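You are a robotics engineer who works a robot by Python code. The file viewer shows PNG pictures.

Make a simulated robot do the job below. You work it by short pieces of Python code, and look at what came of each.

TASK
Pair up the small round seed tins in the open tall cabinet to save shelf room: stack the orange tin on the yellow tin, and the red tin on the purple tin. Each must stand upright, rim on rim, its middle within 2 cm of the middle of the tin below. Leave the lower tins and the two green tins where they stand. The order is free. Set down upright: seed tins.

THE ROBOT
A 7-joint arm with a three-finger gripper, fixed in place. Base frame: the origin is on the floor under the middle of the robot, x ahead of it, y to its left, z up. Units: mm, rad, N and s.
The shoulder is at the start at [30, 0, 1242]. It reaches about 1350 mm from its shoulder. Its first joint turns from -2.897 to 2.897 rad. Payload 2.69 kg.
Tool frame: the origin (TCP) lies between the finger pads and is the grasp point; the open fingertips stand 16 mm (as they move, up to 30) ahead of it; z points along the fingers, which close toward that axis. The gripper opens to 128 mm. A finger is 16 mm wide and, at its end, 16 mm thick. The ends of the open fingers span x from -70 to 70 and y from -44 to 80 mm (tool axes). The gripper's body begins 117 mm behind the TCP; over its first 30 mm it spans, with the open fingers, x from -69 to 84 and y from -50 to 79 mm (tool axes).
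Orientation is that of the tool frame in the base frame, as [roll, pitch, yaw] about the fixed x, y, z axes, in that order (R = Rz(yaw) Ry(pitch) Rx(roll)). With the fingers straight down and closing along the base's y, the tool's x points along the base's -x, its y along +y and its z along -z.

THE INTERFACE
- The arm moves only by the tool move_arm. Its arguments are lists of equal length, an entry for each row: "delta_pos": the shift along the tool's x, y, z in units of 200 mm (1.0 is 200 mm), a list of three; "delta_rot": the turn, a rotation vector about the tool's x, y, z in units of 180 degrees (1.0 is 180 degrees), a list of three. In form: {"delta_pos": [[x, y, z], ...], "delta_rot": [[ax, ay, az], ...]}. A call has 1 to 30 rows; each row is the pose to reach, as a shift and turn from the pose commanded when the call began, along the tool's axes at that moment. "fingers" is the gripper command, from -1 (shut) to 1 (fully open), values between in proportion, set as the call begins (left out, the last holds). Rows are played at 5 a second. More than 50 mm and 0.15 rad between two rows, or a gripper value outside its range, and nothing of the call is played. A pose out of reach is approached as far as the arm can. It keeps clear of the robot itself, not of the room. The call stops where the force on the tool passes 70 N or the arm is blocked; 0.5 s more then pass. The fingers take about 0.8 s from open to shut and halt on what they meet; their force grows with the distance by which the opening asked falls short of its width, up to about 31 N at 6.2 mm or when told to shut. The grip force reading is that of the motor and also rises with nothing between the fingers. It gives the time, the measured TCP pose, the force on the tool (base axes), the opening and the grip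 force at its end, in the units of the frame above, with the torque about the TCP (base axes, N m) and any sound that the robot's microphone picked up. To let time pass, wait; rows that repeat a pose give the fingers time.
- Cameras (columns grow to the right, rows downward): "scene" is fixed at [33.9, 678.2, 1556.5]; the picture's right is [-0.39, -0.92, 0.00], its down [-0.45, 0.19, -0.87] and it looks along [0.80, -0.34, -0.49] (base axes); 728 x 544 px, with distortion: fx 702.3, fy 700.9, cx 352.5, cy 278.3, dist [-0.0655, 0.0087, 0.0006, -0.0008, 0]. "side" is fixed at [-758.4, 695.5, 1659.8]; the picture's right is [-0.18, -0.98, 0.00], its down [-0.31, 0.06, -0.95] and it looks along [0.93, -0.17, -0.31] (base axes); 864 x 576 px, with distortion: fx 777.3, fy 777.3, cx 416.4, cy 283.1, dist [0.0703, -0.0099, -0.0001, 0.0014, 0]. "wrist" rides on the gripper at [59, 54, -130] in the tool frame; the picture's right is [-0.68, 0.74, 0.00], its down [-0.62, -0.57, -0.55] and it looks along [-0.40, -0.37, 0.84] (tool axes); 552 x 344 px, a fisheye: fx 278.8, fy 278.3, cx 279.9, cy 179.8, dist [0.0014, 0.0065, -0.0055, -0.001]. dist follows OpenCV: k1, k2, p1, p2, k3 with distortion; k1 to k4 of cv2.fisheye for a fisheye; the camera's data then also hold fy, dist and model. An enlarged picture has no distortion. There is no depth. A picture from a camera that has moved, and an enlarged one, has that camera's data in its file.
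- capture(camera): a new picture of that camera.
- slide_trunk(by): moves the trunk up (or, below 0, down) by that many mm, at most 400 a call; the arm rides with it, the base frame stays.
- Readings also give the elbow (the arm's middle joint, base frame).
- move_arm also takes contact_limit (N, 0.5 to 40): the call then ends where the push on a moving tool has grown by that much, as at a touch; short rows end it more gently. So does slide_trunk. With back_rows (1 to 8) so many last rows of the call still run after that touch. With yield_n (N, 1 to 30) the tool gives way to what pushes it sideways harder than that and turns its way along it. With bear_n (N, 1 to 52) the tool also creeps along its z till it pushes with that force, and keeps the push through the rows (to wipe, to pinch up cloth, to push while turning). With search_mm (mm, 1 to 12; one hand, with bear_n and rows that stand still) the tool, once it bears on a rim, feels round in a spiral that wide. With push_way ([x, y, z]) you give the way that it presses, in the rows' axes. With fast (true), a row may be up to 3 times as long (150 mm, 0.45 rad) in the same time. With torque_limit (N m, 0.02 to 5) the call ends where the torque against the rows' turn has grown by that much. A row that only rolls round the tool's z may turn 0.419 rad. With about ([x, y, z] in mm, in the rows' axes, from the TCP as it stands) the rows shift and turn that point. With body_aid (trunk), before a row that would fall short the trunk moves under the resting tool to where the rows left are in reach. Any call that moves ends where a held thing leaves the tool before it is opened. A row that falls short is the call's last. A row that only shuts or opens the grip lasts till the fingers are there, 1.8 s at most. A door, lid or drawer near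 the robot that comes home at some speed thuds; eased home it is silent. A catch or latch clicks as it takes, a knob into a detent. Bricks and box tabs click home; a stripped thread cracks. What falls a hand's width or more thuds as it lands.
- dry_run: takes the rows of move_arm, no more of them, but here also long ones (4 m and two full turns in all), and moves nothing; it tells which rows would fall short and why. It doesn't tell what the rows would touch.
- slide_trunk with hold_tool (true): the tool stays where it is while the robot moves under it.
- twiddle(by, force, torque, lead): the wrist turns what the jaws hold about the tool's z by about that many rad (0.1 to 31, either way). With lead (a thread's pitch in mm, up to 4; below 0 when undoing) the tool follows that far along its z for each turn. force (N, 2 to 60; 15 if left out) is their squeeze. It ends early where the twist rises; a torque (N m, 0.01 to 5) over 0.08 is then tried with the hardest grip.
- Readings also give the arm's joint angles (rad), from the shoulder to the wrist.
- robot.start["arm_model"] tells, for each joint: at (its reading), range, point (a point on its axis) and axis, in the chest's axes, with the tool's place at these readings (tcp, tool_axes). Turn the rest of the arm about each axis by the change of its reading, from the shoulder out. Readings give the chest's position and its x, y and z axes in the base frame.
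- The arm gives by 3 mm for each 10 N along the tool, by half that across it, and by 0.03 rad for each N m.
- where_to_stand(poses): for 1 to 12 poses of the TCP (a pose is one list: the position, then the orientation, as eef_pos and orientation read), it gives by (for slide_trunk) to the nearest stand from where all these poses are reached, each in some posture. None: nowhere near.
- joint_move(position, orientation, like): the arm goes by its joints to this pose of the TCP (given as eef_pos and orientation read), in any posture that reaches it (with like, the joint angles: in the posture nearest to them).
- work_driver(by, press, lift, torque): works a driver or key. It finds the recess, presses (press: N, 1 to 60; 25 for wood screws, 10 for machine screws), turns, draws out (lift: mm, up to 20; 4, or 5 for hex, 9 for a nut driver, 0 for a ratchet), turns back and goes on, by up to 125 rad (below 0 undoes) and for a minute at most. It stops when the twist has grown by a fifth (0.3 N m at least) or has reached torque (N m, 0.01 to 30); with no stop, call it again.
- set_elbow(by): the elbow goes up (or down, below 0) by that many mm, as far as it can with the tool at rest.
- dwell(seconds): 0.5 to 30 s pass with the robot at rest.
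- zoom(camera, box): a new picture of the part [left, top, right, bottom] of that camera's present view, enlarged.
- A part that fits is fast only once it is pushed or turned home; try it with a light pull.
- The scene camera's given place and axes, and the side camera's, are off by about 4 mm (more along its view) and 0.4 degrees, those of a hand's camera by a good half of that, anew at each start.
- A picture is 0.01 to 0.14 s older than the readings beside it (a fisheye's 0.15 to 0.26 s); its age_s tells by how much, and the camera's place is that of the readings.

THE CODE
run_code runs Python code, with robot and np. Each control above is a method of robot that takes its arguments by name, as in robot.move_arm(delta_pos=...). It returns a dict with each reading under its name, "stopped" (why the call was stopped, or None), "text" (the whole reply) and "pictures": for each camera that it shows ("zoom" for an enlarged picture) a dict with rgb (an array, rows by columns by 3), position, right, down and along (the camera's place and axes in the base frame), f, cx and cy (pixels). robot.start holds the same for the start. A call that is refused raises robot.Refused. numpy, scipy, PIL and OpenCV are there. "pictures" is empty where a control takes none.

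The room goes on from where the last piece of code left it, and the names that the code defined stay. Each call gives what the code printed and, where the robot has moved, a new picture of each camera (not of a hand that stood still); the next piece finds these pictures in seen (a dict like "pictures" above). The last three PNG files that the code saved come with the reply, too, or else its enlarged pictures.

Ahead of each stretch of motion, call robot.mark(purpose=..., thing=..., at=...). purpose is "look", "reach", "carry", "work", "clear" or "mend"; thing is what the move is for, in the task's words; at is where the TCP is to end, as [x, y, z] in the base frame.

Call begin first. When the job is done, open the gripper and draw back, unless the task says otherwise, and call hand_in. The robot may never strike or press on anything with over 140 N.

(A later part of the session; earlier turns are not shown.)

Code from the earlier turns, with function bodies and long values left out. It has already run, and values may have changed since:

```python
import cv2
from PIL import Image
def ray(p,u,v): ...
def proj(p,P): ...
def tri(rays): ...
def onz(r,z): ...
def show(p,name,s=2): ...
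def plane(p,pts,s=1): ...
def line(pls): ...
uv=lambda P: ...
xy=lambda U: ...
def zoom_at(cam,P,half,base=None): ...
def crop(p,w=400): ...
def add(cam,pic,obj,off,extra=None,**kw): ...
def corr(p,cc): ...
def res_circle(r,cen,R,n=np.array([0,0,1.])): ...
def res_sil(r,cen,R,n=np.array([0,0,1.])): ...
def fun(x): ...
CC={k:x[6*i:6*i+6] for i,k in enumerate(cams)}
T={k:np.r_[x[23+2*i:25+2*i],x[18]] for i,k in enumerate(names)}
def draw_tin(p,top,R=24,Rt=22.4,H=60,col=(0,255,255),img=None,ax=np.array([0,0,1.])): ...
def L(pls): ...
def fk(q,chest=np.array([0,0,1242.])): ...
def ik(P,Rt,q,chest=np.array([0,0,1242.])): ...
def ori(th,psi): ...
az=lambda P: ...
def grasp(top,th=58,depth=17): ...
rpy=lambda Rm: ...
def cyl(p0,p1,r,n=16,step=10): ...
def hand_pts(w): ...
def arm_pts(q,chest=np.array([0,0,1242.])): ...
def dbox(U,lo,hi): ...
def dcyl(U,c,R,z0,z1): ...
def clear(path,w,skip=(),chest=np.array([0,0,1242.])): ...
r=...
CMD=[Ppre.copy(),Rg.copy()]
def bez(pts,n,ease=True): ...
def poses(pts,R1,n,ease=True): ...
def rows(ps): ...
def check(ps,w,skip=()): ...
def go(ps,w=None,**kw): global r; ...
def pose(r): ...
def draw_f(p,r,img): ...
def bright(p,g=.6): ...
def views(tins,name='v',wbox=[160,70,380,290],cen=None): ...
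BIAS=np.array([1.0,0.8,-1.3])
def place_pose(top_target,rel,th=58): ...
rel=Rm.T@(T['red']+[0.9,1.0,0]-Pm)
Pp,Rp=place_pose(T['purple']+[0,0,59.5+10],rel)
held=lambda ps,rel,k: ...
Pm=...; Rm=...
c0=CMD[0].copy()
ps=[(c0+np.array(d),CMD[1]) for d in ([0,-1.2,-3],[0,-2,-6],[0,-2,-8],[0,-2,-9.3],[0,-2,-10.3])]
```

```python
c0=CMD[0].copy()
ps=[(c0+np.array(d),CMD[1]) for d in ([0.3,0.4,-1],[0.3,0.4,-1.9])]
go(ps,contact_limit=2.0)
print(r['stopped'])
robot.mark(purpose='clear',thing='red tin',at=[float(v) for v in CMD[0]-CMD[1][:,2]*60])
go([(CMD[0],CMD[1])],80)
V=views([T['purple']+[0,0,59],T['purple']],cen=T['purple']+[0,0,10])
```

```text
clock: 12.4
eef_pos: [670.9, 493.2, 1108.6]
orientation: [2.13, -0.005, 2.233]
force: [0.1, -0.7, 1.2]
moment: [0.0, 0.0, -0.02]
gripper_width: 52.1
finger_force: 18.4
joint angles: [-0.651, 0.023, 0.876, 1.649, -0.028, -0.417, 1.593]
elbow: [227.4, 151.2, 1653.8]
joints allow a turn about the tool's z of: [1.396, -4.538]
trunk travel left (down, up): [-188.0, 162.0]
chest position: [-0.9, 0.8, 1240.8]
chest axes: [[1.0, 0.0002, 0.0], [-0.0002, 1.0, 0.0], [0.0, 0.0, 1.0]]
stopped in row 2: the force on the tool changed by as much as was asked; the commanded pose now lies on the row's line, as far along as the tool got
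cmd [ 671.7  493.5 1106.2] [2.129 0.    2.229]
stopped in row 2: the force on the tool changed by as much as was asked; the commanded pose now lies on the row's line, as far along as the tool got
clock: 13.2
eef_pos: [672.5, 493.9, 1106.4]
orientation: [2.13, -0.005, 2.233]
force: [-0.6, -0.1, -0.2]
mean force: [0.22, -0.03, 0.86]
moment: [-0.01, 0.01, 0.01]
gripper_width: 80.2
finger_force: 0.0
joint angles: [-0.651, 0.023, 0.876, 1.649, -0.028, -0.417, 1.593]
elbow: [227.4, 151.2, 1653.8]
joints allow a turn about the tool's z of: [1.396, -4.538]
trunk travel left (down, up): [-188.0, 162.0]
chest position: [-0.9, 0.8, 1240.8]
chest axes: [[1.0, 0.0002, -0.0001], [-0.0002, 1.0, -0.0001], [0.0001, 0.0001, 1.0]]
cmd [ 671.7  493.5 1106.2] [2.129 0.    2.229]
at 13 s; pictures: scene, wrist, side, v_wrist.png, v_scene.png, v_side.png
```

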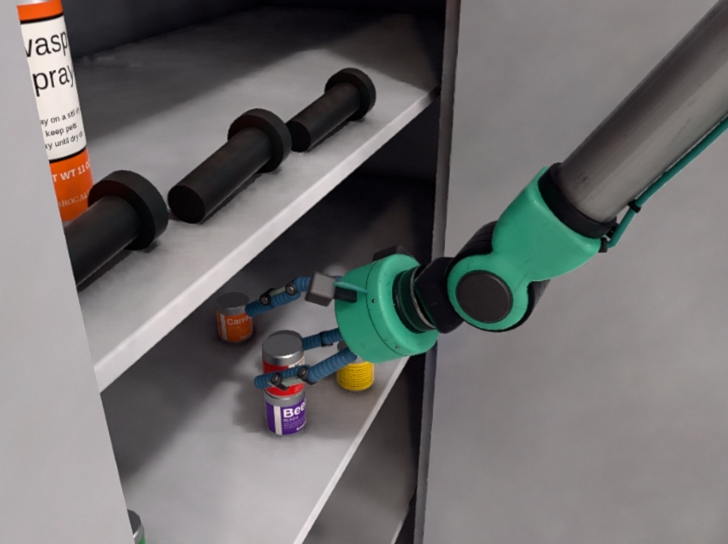

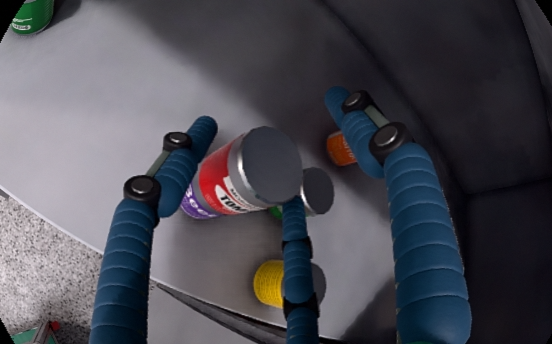

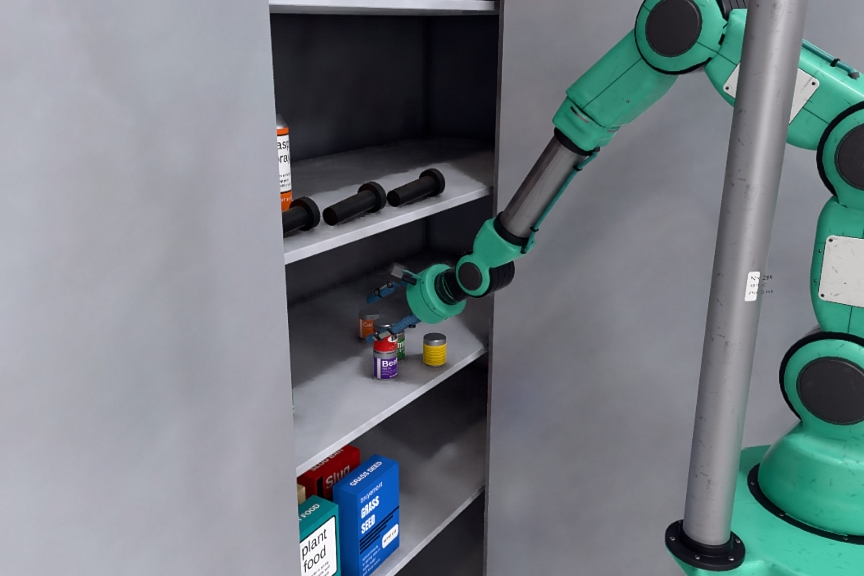

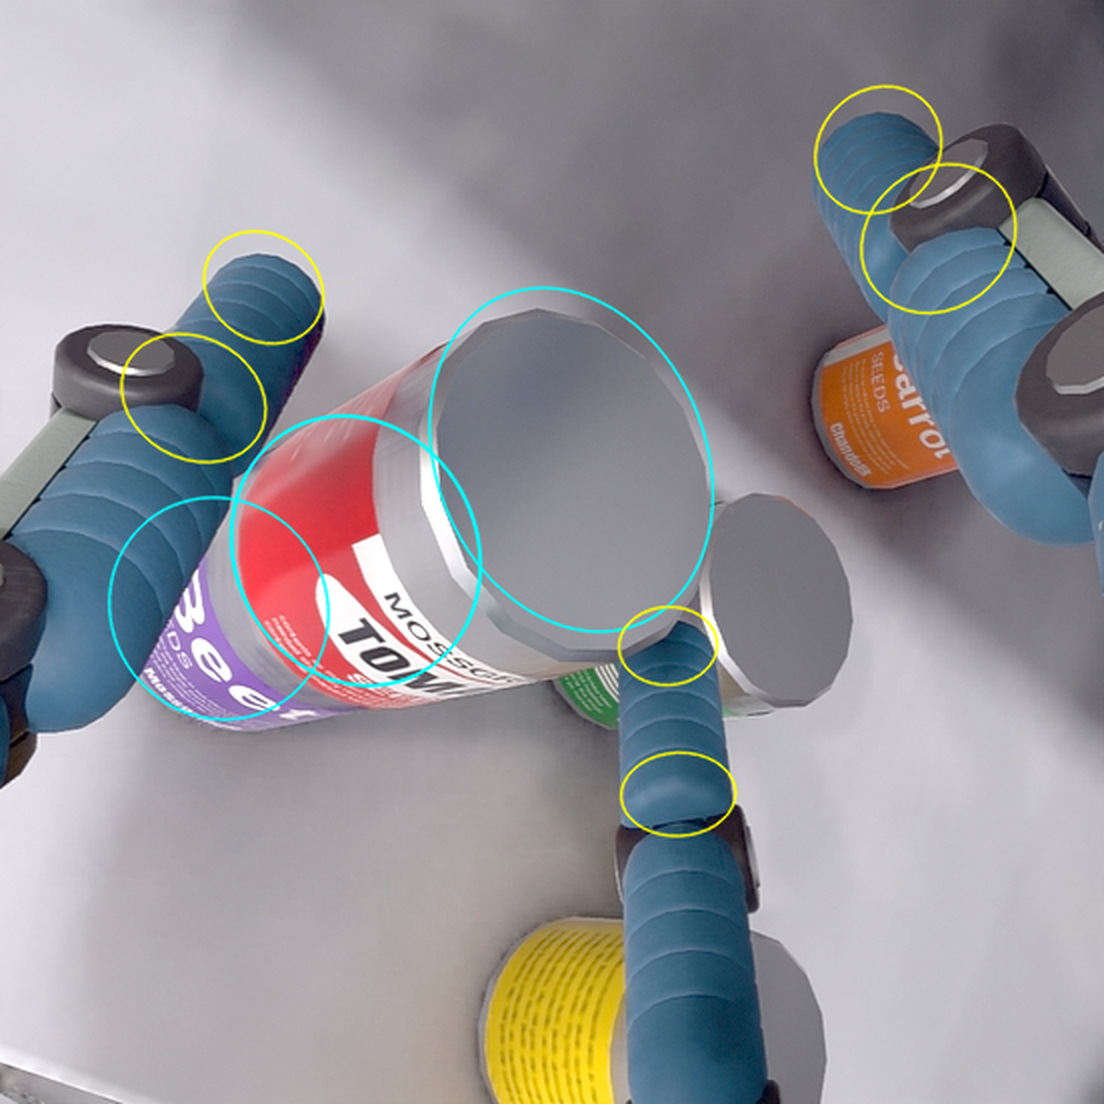

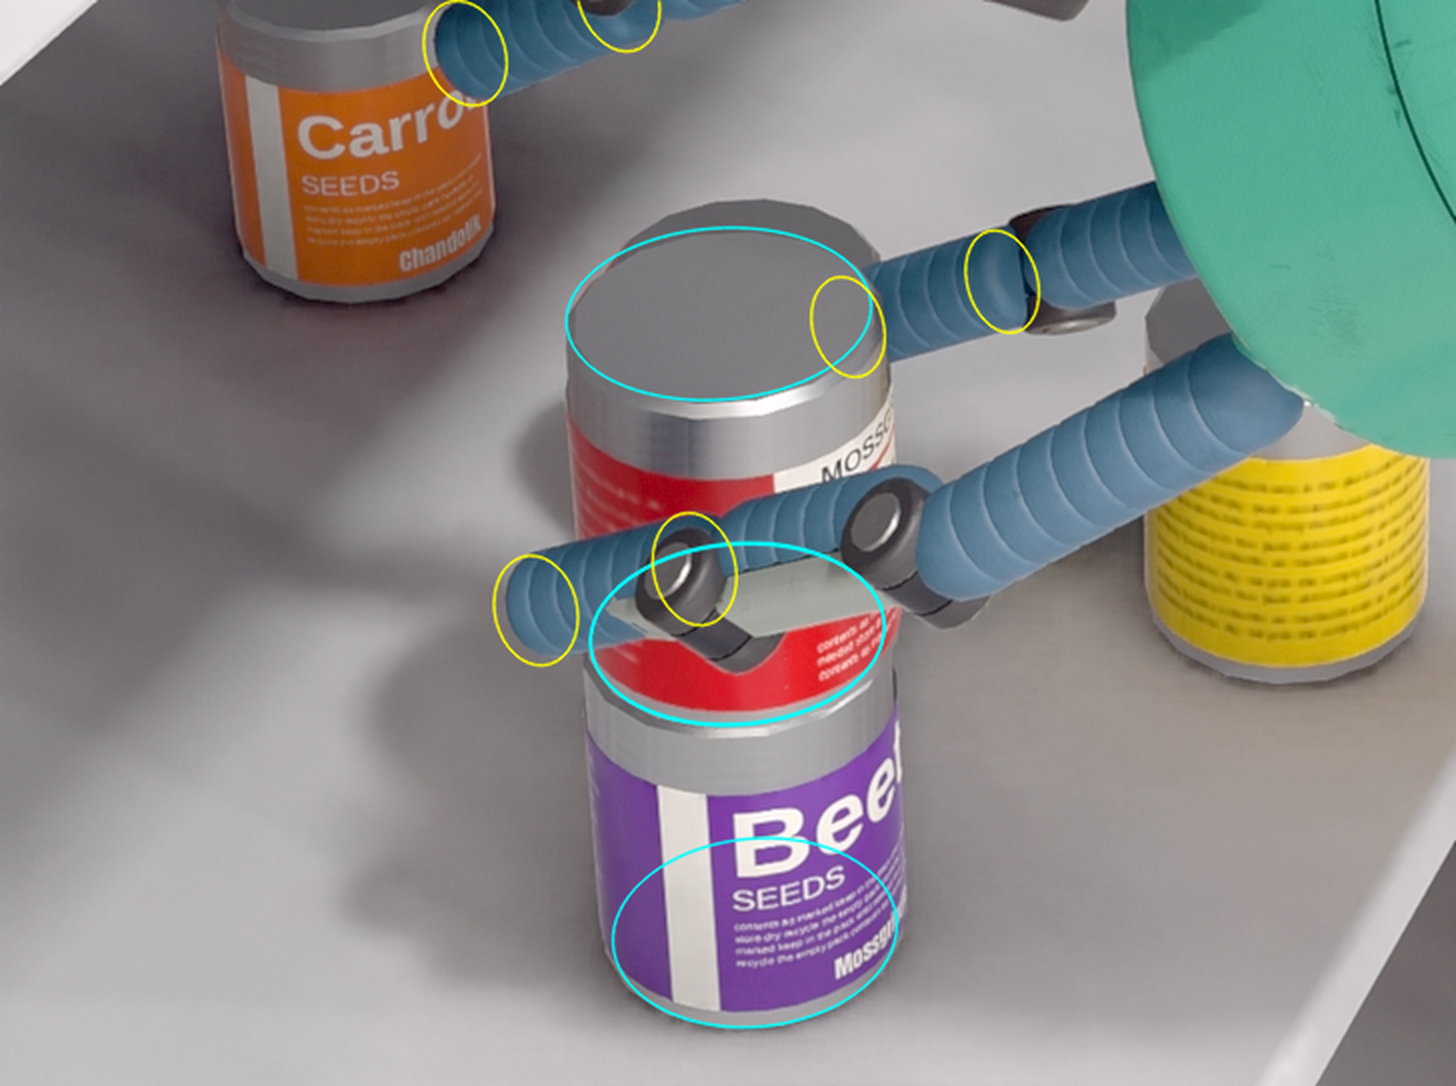

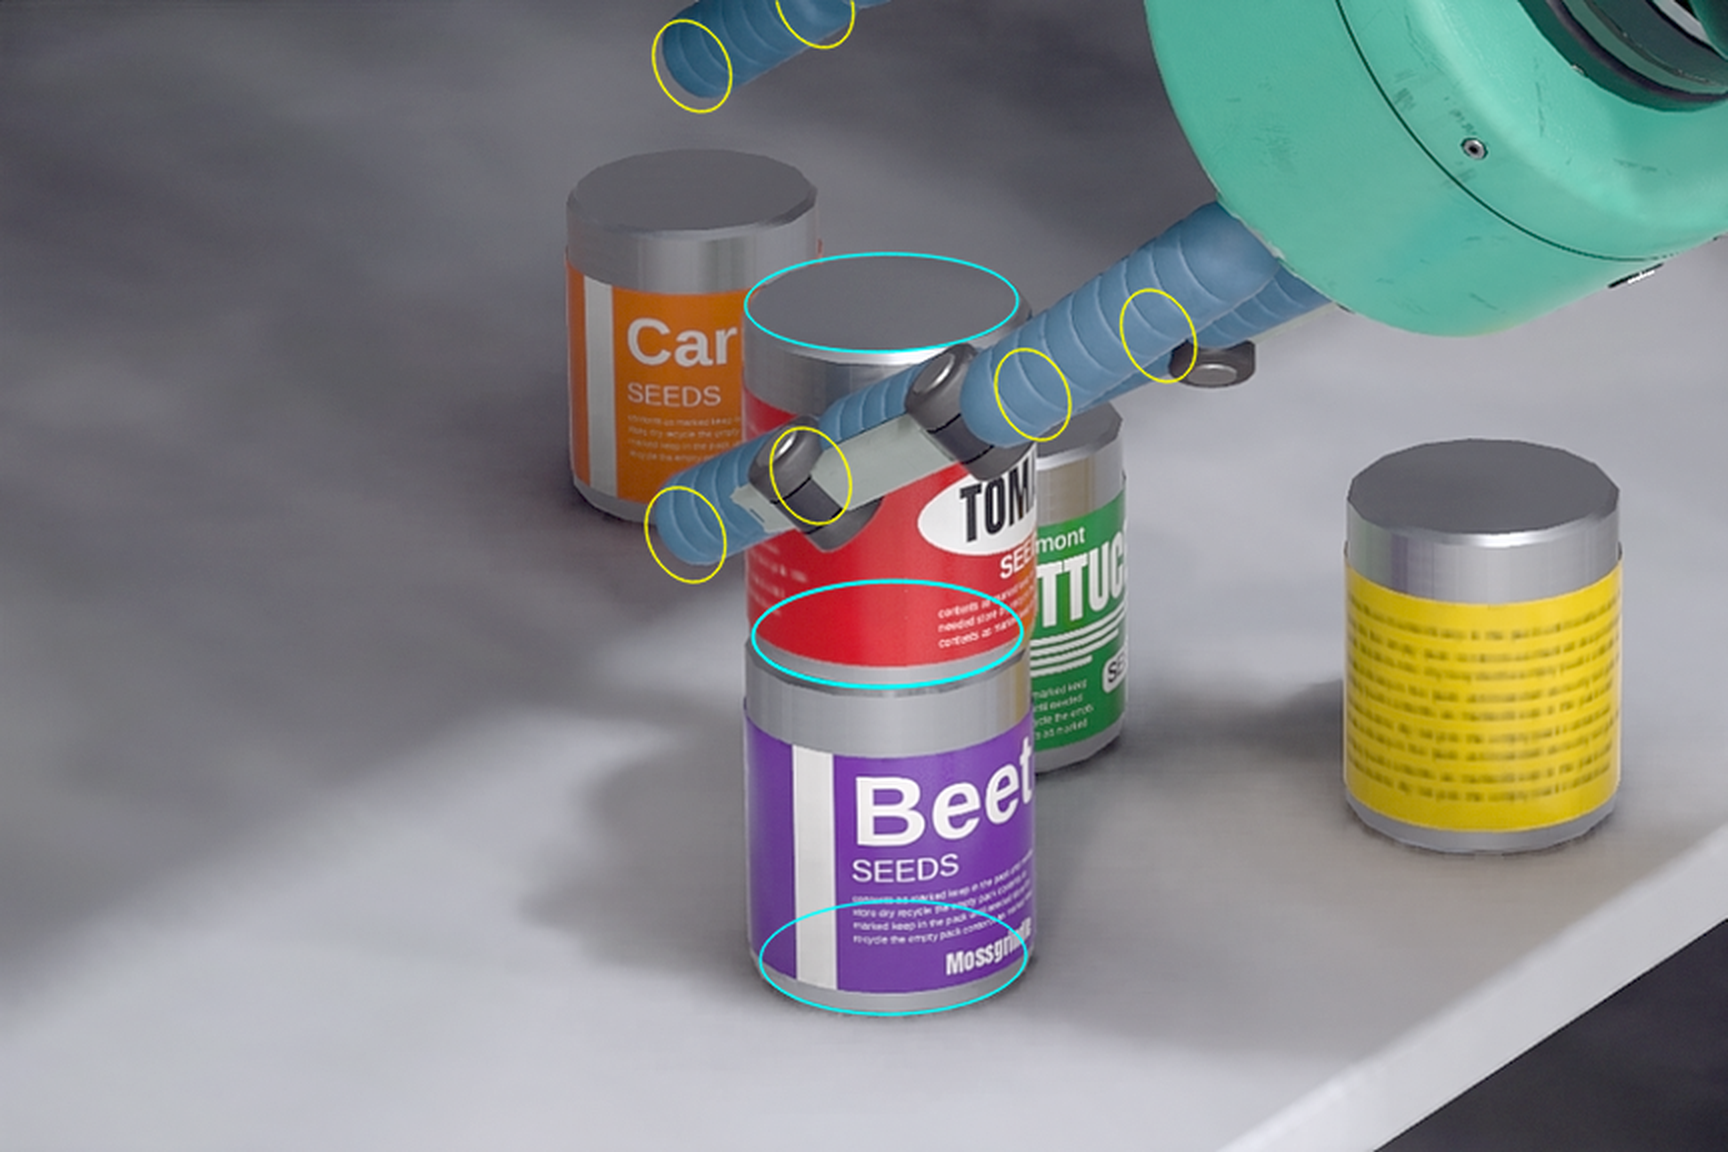

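```python
CMD[0]=CMD[0]+[0,0,0.7]; BIAS=np.zeros(3)
T['red']=T['purple']+[-0.5,-1,59]
q=np.array(r['joint angles']); A=arm_pts(q); Pm,Rm=CMD
print(fk(q)[0],CMD[0])
allp=np.vstack(list(A.values())+[v@Rm.T+Pm for v in hand_pts(80).values()])
for cam,box in(('scene',[280,60,728,400]),('side',[360,130,620,340])):
    p=corr(robot.zoom(camera=cam,box=box)['pictures']['zoom'],CC[cam]); img=cv2.resize(p['rgb'],None,fx=2,fy=2,interpolation=cv2.INTER_CUBIC)
    for u,v in proj(p,allp): cv2.circle(img,(int(u*2),int(v*2)),1,(255,255,0),-1)
    e=proj(p,[xy([740,v,1322]) for v in(-350,250)])*2; cv2.line(img,tuple(e[0].astype(int)),tuple(e[1].astype(int)),(255,0,0),1)
    Image.fromarray(img).save('m_'+cam+'.png')
for th in(56,58,60,62):
    Po,Ro=grasp(T['orange']-[0,0,.5],th,17)
    ho=np.array([np.cos(az(Po)),np.sin(az(Po)),0])
    print(th,check([(Po,Ro)],80))
    print('   lift',check([(Po,Ro),(Po-ho*30+[0,0,42],Ro),(Po-ho*72+[0,0,70],Ro),(Po-ho*110+[0,0,73],Ro)],52,('orange',)))
```

```text
[ 671.5718  492.7505 1108.7299] [ 671.7317  493.5398 1106.8979]
56 ({'upshelf': (15, 'wrist'), 'shelf': (22, 'fingers'), 'rdoor': (28, 'fingers'), 'orange': (10, 'fingers'), 'yellow': (57, 'body'), 'purple': (83, 'body'), 'red': (50, 'body'), 'green': (28, 'fingers')}, array([-0.53,  0.43,  0.77,  1.2 , -0.  , -0.24,  1.57]))
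   lift ({'upshelf': (7, 'wrist'), 'shelf': (27, 'fingers'), 'rdoor': (30, 'cam'), 'yellow': (57, 'body'), 'purple': (83, 'body'), 'red': (49, 'fingers'), 'green': (29, 'body')}, array([-0.53,  0.13,  0.83,  1.47,  0.  , -0.27,  1.57]))
58 ({'upshelf': (24, 'wrist'), 'shelf': (22, 'fingers'), 'rdoor': (28, 'fingers'), 'orange': (10, 'fingers'), 'yellow': (51, 'body'), 'purple': (79, 'body'), 'red': (46, 'body'), 'green': (25, 'body')}, array([-0.53,  0.42,  0.78,  1.21, -0.  , -0.29,  1.57]))
   lift ({'upshelf': (16, 'wrist'), 'shelf': (27, 'fingers'), 'rdoor': (32, 'cam'), 'yellow': (51, 'body'), 'purple': (79, 'body'), 'red': (46, 'body'), 'green': (25, 'body')}, array([-0.53,  0.13,  0.85,  1.48,  0.  , -0.32,  1.57]))
60 ({'upshelf': (32, 'wrist'), 'shelf': (23, 'fingers'), 'rdoor': (28, 'fingers'), 'orange': (10, 'fingers'), 'yellow': (46, 'body'), 'purple': (75, 'body'), 'red': (43, 'body'), 'green': (21, 'body')}, array([-0.53,  0.42,  0.8 ,  1.22, -0.  , -0.34,  1.57]))
   lift ({'upshelf': (25, 'wrist'), 'shelf': (28, 'fingers'), 'rdoor': (33, 'cam'), 'yellow': (46, 'body'), 'purple': (75, 'body'), 'red': (43, 'body'), 'green': (21, 'body')}, array([-0.53,  0.12,  0.86,  1.48,  0.  , -0.37,  1.57]))
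62 ({'upshelf': (41, 'wrist'), 'shelf': (23, 'fingers'), 'rdoor': (27, 'fingers'), 'orange': (10, 'fingers'), 'yellow': (40, 'body'), 'purple': (71, 'body'), 'red': (40, 'body'), 'green': (16, 'body')}, array([-0.53,  0.42,  0.81,  1.22, -0.  , -0.39,  1.57]))
   lift ({'upshelf': (33, 'wrist'), 'shelf': (28, 'fingers'), 'rdoor': (34, 'cam'), 'yellow': (40, 'body'), 'purple': (71, 'body'), 'red': (40, 'body'), 'green': (16, 'body')}, array([-0.53,  0.12,  0.88,  1.49,  0.  , -0.42,  1.57]))
at 13 s; pictures: m_scene.png, m_side.png
```

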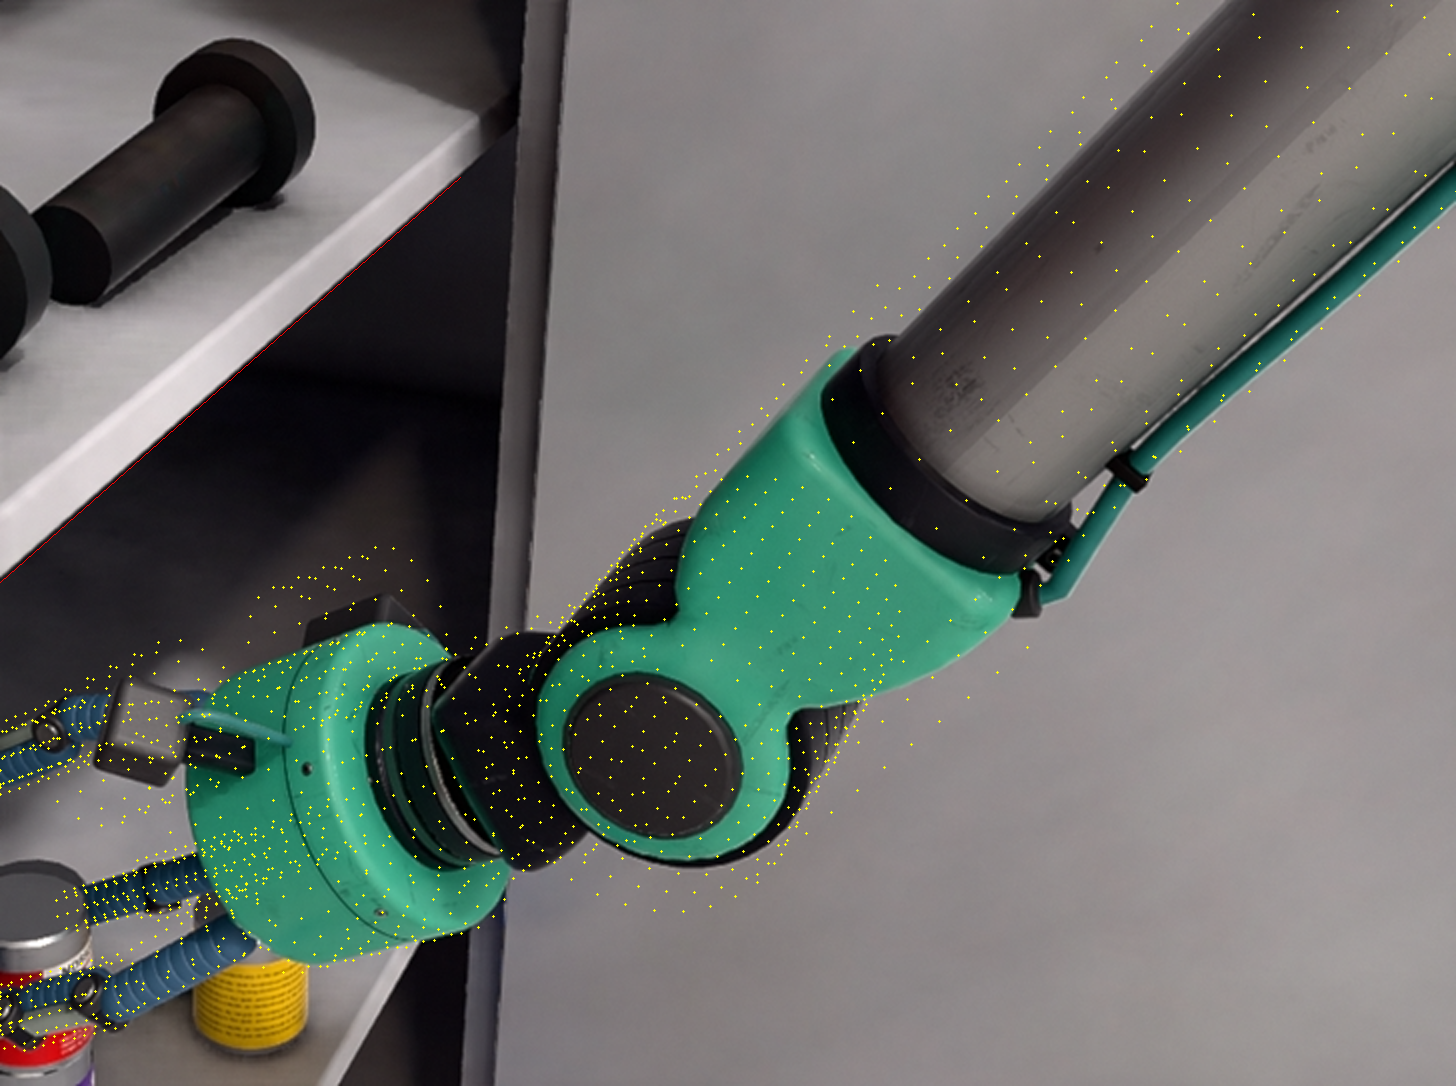

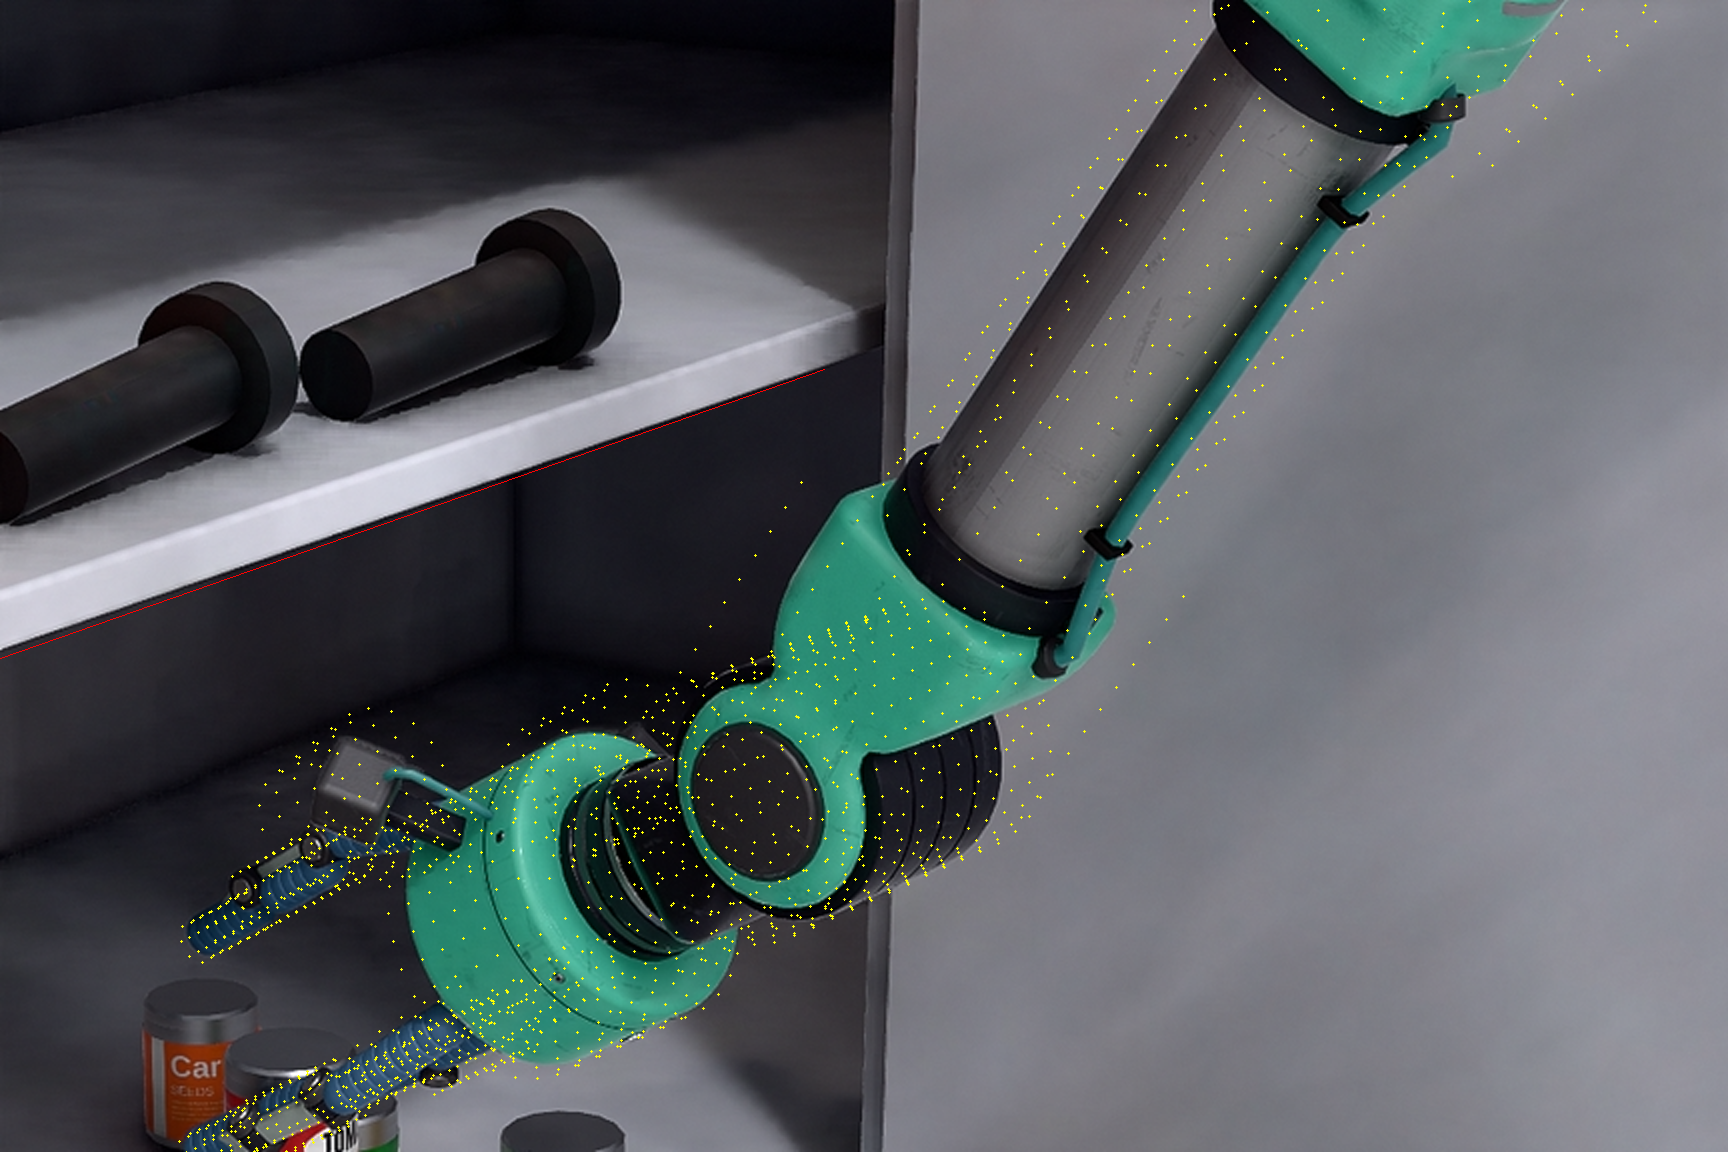

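```python
Po,Ro=grasp(T['orange']+[0.3,-0.2,-.5],60,17)
ho=np.array([np.cos(az(Po)),np.sin(az(Po)),0])
def inplane(pts,th0,th1,n,ease=True,start=None):
    Ps,f=bez([CMD[0] if start is None else start]+list(pts),n,ease)
    return [(p,ori(th0+(th1-th0)*ff,az(p))) for p,ff in zip(Ps,f)]
hp=np.array([np.cos(az(CMD[0])),np.sin(az(CMD[0])),0])
Pc=CMD[0]-hp*38+[0,0,50]
print(check(inplane([Pc],58,60,20,False),80))
Pmid=Po-ho*200+[0,0,95]
ptsB=[Pc-CMD[1][:,0]*70-hp*10+[0,0,8],Po-ho*230+[0,0,85],Po-Ro[:,2]*110,Po]
psB=inplane(ptsB,60,60,60,False,Pc)
print(check(psB,80))
print([ (uv(p).round()) for p,_ in psB[::6]])
```

```text
({'upshelf': (36, 'cam'), 'shelf': (83, 'fingers'), 'yellow': (55, 'fingers'), 'purple': (27, 'fingers'), 'red': (9, 'fingers'), 'green': (45, 'fingers')}, array([-0.66, -0.1 ,  0.87,  1.75,  0.  , -0.42,  1.57]))
({'upshelf': (31, 'wrist'), 'shelf': (23, 'fingers'), 'rdoor': (27, 'fingers'), 'orange': (9, 'fingers'), 'yellow': (44, 'body'), 'purple': (52, 'fingers'), 'red': (8, 'fingers'), 'green': (13, 'fingers')}, array([-0.53,  0.43,  0.78,  1.23,  0.  , -0.34,  1.57]))
[array([ 785., -126., 1157.]), array([ 778., -157., 1157.]), array([ 782., -186., 1149.]), array([ 800., -208., 1136.]), array([ 824., -223., 1124.]), array([ 851., -235., 1111.]), array([ 878., -244., 1100.]), array([ 906., -253., 1088.]), array([ 933., -261., 1075.]), array([ 960., -268., 1061.])]
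at 13 s; pictures: none, as the robot has not moved
```

```python
Pc=CMD[0]-hp*48+[0,0,58]
ptsB=[Pc-CMD[1][:,0]*80-hp*8+[0,0,6],Po-ho*230+[0,0,90],Po-ho*90+[0,0,70],Po]
cA=check(inplane([Pc],58,60,20,False),80);cB=check(inplane(ptsB,60,60,60,False,Pc),80)
print(cA,cB)
psA=inplane([Pc],58,60,5);psB=inplane(ptsB,60,60,16,True,Pc)
d=robot.dry_run(**rows(psA+psB))['text'];print(d)
if cB[0]['red'][0]>=15 and cB[0]['green'][0]>=16 and min(cB[0]['upshelf'][0],cA[0]['upshelf'][0])>=24 and d.startswith('every'):
    robot.mark(purpose='clear',thing='red tin',at=[float(v) for v in Pc])
    go(psA)
    if not r['stopped']:
        robot.mark(purpose='reach',thing='orange tin',at=[float(v) for v in Po])
        go(psB)
    V=views([T['orange']-[0,0,.5]])
```

```text
({'upshelf': (35, 'cam'), 'shelf': (83, 'fingers'), 'yellow': (55, 'fingers'), 'purple': (27, 'fingers'), 'red': (9, 'fingers'), 'green': (45, 'fingers')}, array([-0.66, -0.13,  0.87,  1.77,  0.  , -0.42,  1.57])) ({'upshelf': (30, 'wrist'), 'shelf': (23, 'fingers'), 'rdoor': (27, 'fingers'), 'orange': (9, 'fingers'), 'yellow': (46, 'body'), 'purple': (59, 'fingers'), 'red': (16, 'fingers'), 'green': (20, 'fingers')}, array([-0.53,  0.43,  0.78,  1.23,  0.  , -0.34,  1.57]))
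every row is in reach
clock: 14.6
eef_pos: [632.9, 464.4, 1165.0]
orientation: [2.098, -0.003, 2.227]
force: [0.3, 0.1, -0.8]
moment: [0.02, 0.02, 0.03]
gripper_width: 80.2
finger_force: 0.1
joint angles: [-0.656, -0.131, 0.864, 1.777, 0.0, -0.41, 1.574]
elbow: [173.6, 111.1, 1688.7]
joints allow a turn about the tool's z of: [1.396, -4.538]
trunk travel left (down, up): [-188.0, 162.0]
chest position: [-0.9, 0.7, 1240.8]
chest axes: [[1.0, 0.0002, -0.0001], [-0.0002, 1.0, 0.0001], [0.0001, -0.0001, 1.0]]
cmd [ 633.7  464.3 1164.9] [2.094 0.    2.226]
clock: 18.2
eef_pos: [890.4, 499.9, 1050.1]
orientation: [2.093, -0.004, 2.097]
force: [-0.2, 0.0, -0.6]
moment: [0.01, -0.01, -0.03]
gripper_width: 80.2
finger_force: 0.1
joint angles: [-0.527, 0.431, 0.773, 1.234, -0.007, -0.346, 1.58]
elbow: [366.2, 195.5, 1547.8]
joints allow a turn about the tool's z of: [1.396, -4.538]
trunk travel left (down, up): [-188.0, 162.0]
chest position: [-0.9, 0.8, 1240.8]
chest axes: [[1.0, 0.0002, -0.0001], [-0.0002, 1.0, 0.0], [0.0001, 0.0, 1.0]]
cmd [ 888.8  501.  1049.1] [2.094 0.    2.099]
at 18 s; pictures: scene, wrist, side, v_wrist.png, v_scene.png, v_side.png
```

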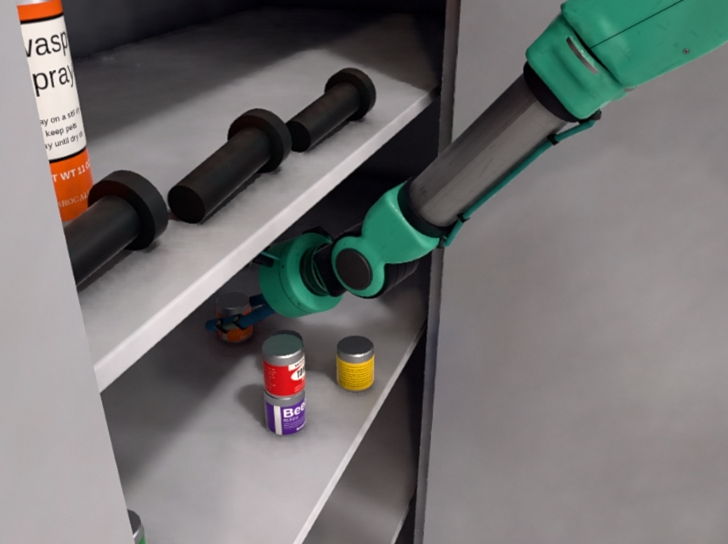

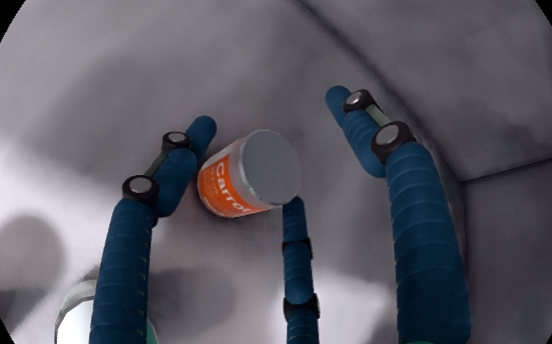

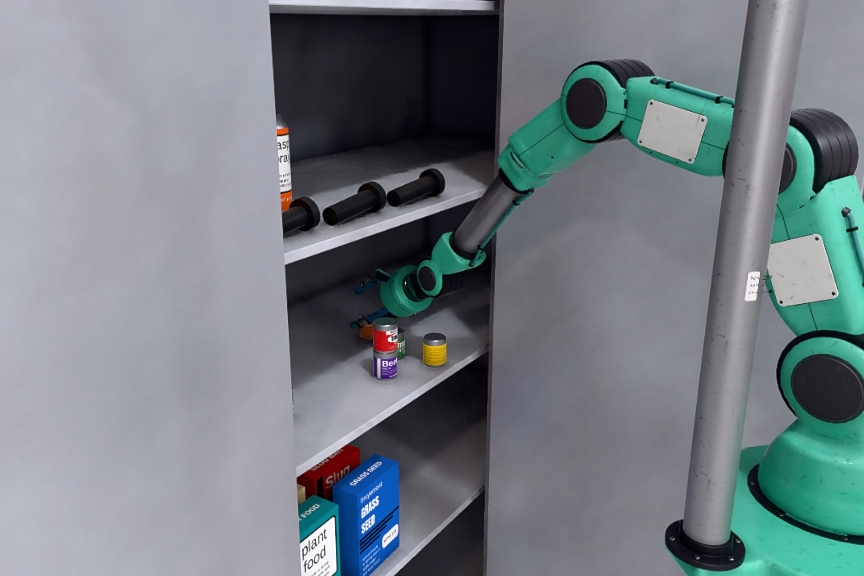

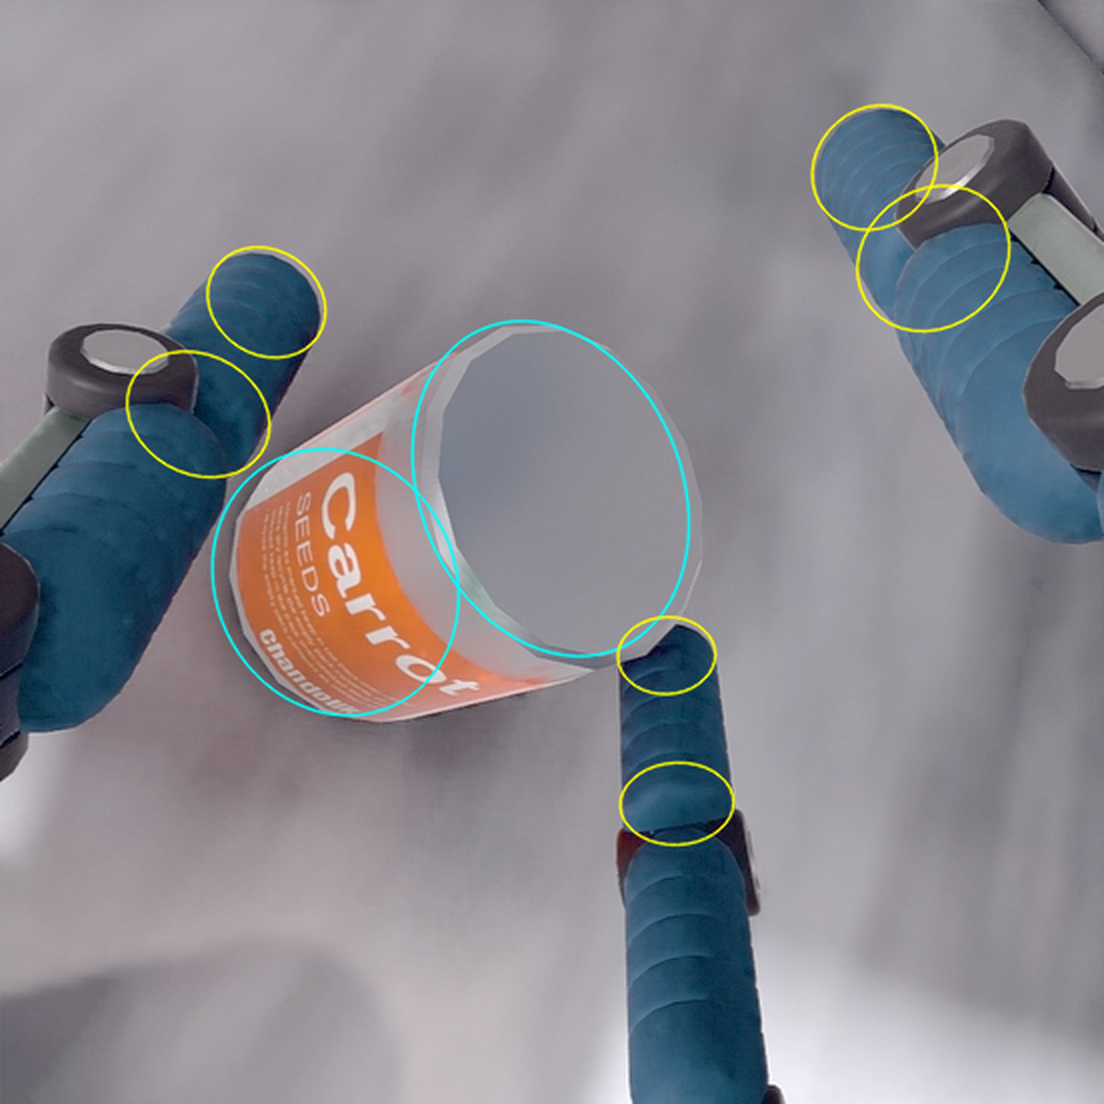

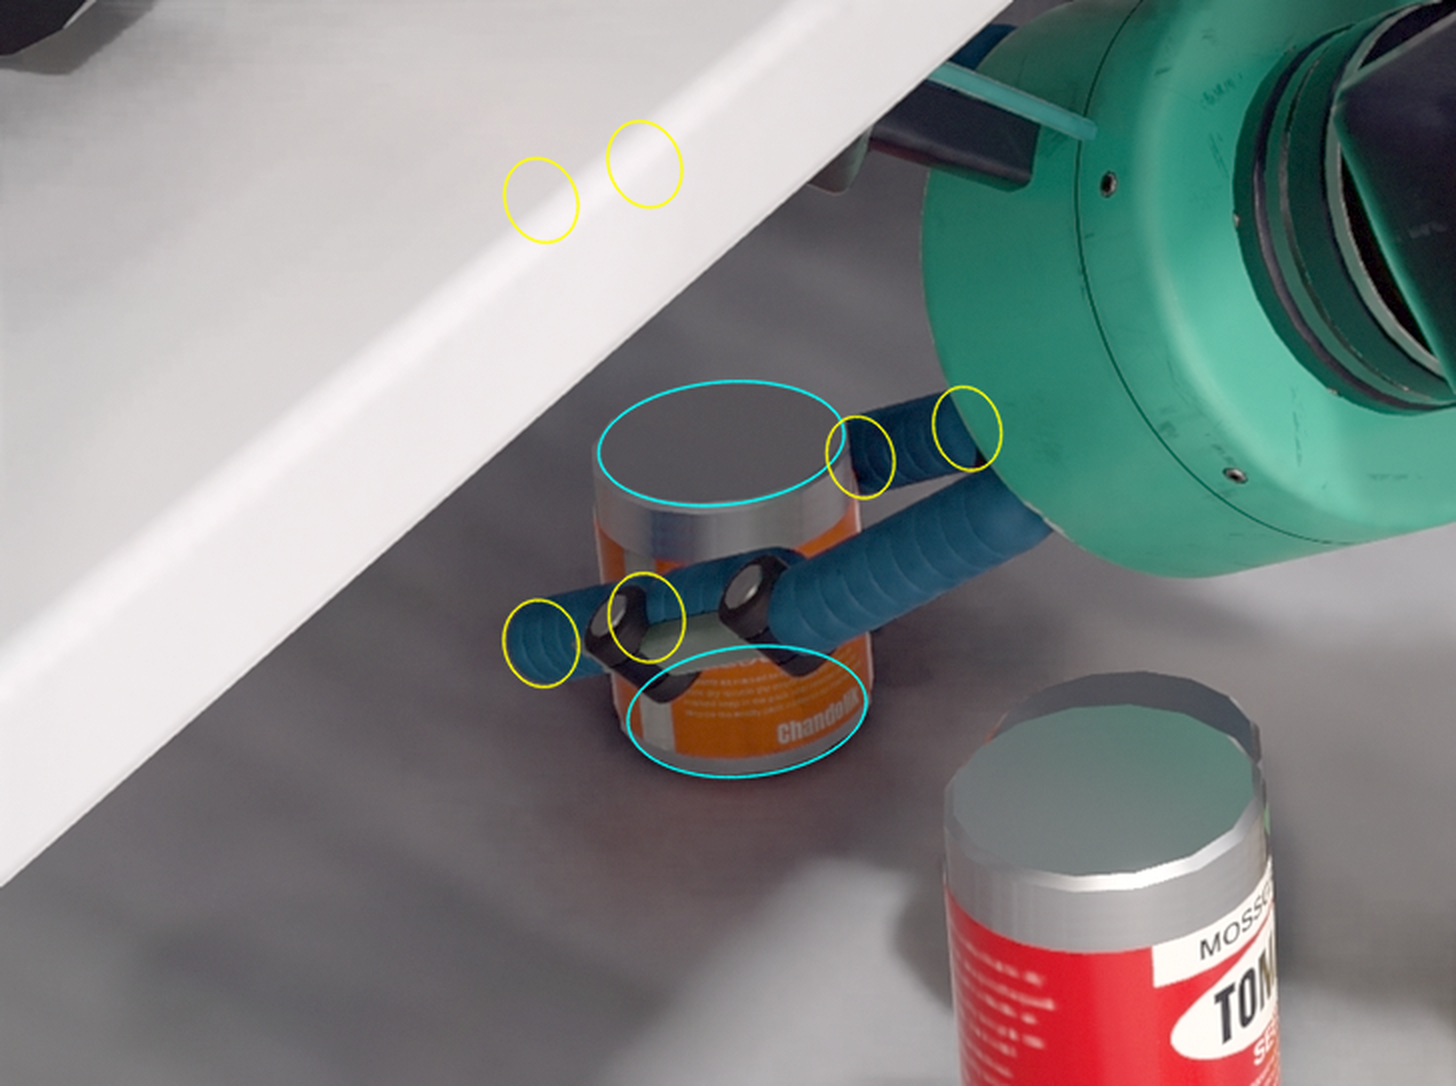

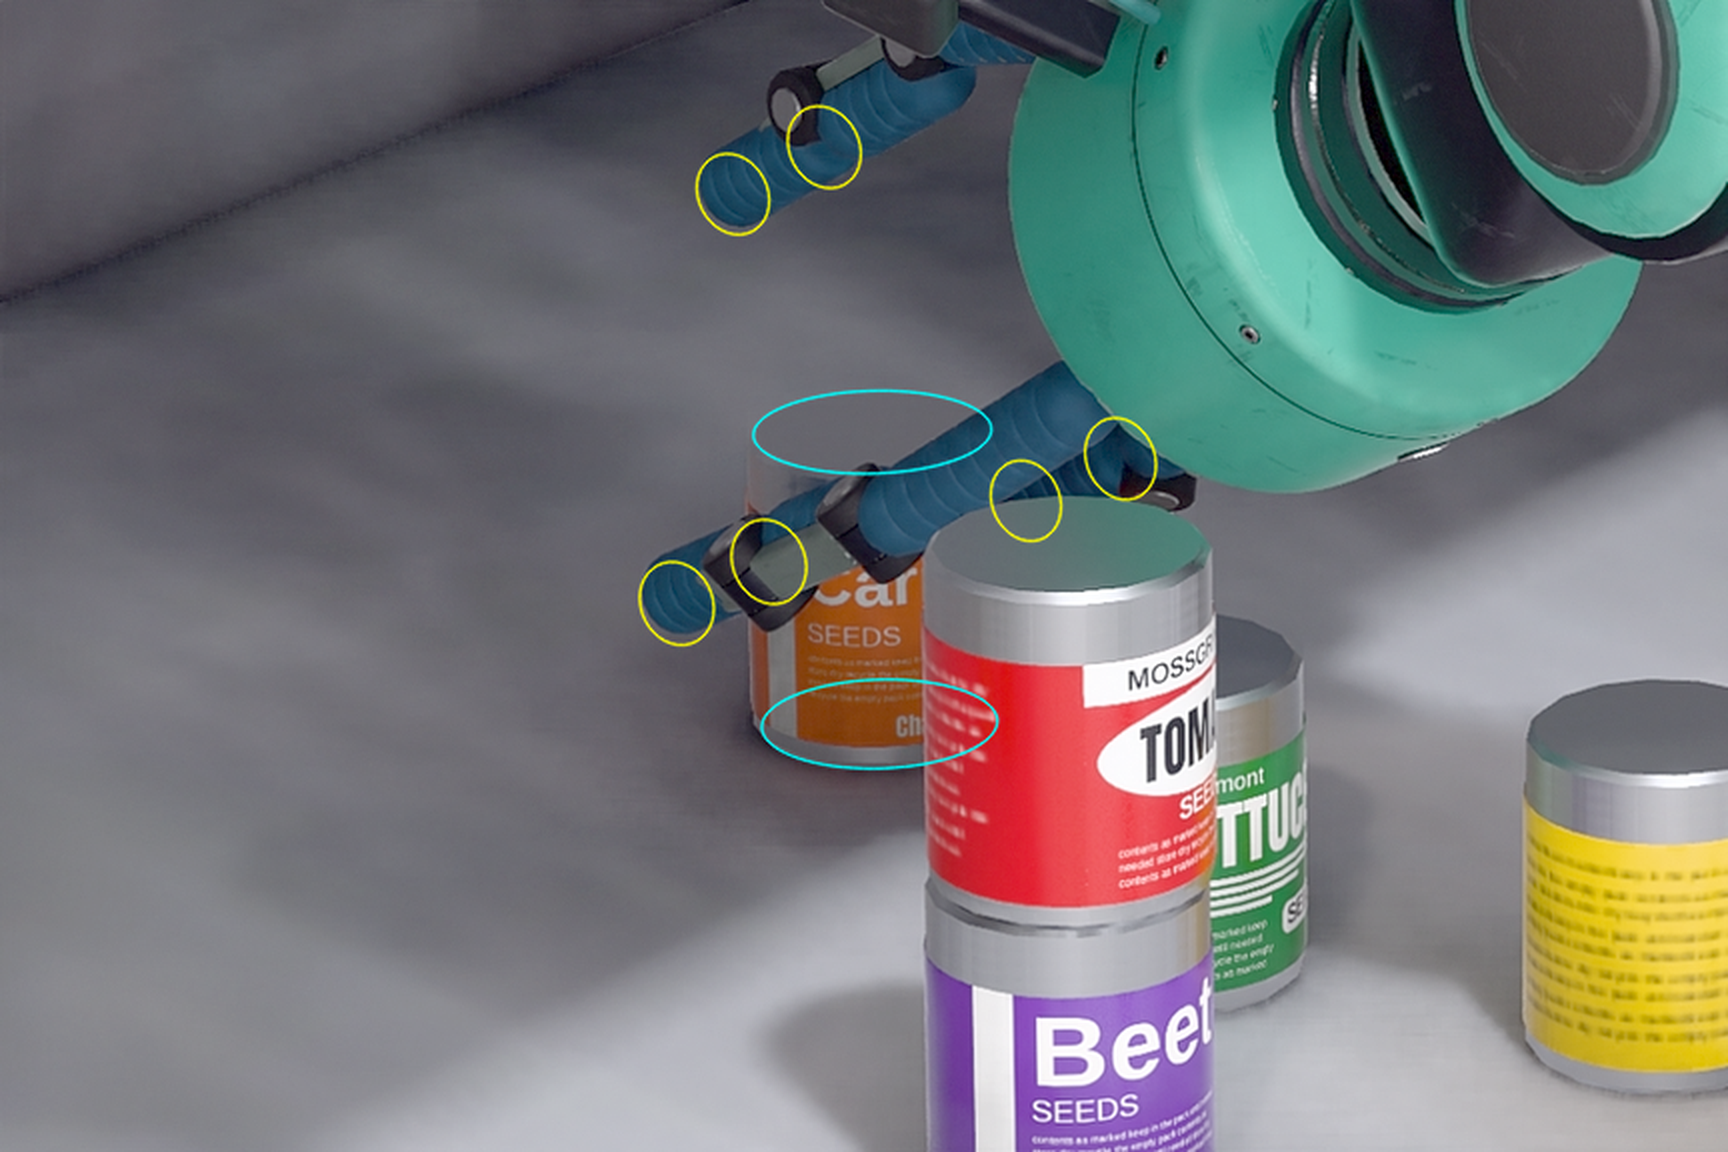

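```python
go([(CMD[0],CMD[1])],46)
rel=CMD[1].T@(T['orange']+[1.4,0.4,-.5]-CMD[0]);print(rel)
Py,Ry=place_pose(T['yellow']+[0,0,58.5+10],rel,60)
right=-CMD[1][:,0]
cands={}
for a,b,c_,s in((45,70,90,10),(45,75,95,15),(50,80,95,20),(40,70,100,20),(55,85,95,25)):
    pts=[CMD[0]-ho*a*.5+[0,0,b*.55],CMD[0]-ho*a*1.3+[0,0,c_]+right*s,Py+ho*70+[0,0,8]+right*s*.5,Py]
    ps=inplane(pts,60,60,50,False);cands[a,b,c_,s]=pts
    print((a,b,c_,s),check(ps,52,('orange',))[0],[round(held(ps,rel,k),1) for k in('green','yellow','red')])
V=views([T['orange']-[0,0,.5]])
import os; os.remove('v_side.png')
```

```text
clock: 23.4
eef_pos: [889.3, 500.9, 1049.9]
orientation: [2.093, -0.004, 2.097]
force: [-0.4, -0.1, -0.7]
mean force: [-0.02, -0.07, -0.27]
moment: [0.02, 0.03, 0.02]
gripper_width: 53.3
finger_force: 23.0
joint angles: [-0.527, 0.431, 0.773, 1.234, -0.007, -0.346, 1.58]
elbow: [364.8, 194.0, 1548.4]
joints allow a turn about the tool's z of: [1.396, -4.538]
trunk travel left (down, up): [-188.0, 162.0]
chest position: [-0.8, 0.9, 1240.8]
chest axes: [[1.0, 0.0002, -0.0001], [-0.0002, 1.0, -0.0001], [0.0001, 0.0001, 1.0]]
cmd [ 888.8  501.  1049.1] [2.094 0.    2.099]
[-0.036  -2.9513  5.5847]
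(45, 70, 90, 10) {'upshelf': (25, 'wrist'), 'shelf': (32, 'fingers'), 'rdoor': (33, 'cam'), 'yellow': (38, 'fingers'), 'purple': (71, 'fingers'), 'red': (44, 'body'), 'green': (25, 'body')} [np.float64(12.5), np.float64(8.5), np.float64(70.9)]
(45, 75, 95, 15) {'upshelf': (24, 'wrist'), 'shelf': (32, 'fingers'), 'rdoor': (33, 'cam'), 'yellow': (38, 'fingers'), 'purple': (71, 'fingers'), 'red': (44, 'body'), 'green': (25, 'body')} [np.float64(15.2), np.float64(8.5), np.float64(71.3)]
(50, 80, 95, 20) {'upshelf': (25, 'wrist'), 'shelf': (32, 'fingers'), 'rdoor': (33, 'cam'), 'yellow': (38, 'fingers'), 'purple': (71, 'fingers'), 'red': (44, 'body'), 'green': (25, 'body')} [np.float64(15.8), np.float64(8.5), np.float64(71.3)]
(40, 70, 100, 20) {'upshelf': (23, 'wrist'), 'shelf': (32, 'fingers'), 'rdoor': (33, 'cam'), 'yellow': (38, 'fingers'), 'purple': (71, 'fingers'), 'red': (44, 'body'), 'green': (25, 'body')} [np.float64(16.7), np.float64(8.5), np.float64(71.3)]
(55, 85, 95, 25) {'upshelf': (25, 'wrist'), 'shelf': (32, 'fingers'), 'rdoor': (33, 'cam'), 'yellow': (38, 'fingers'), 'purple': (71, 'fingers'), 'red': (44, 'body'), 'green': (25, 'body')} [np.float64(16.7), np.float64(8.5), np.float64(71.3)]
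at 27 s; pictures: scene, wrist, side, v_wrist.png, v_scene.png
```

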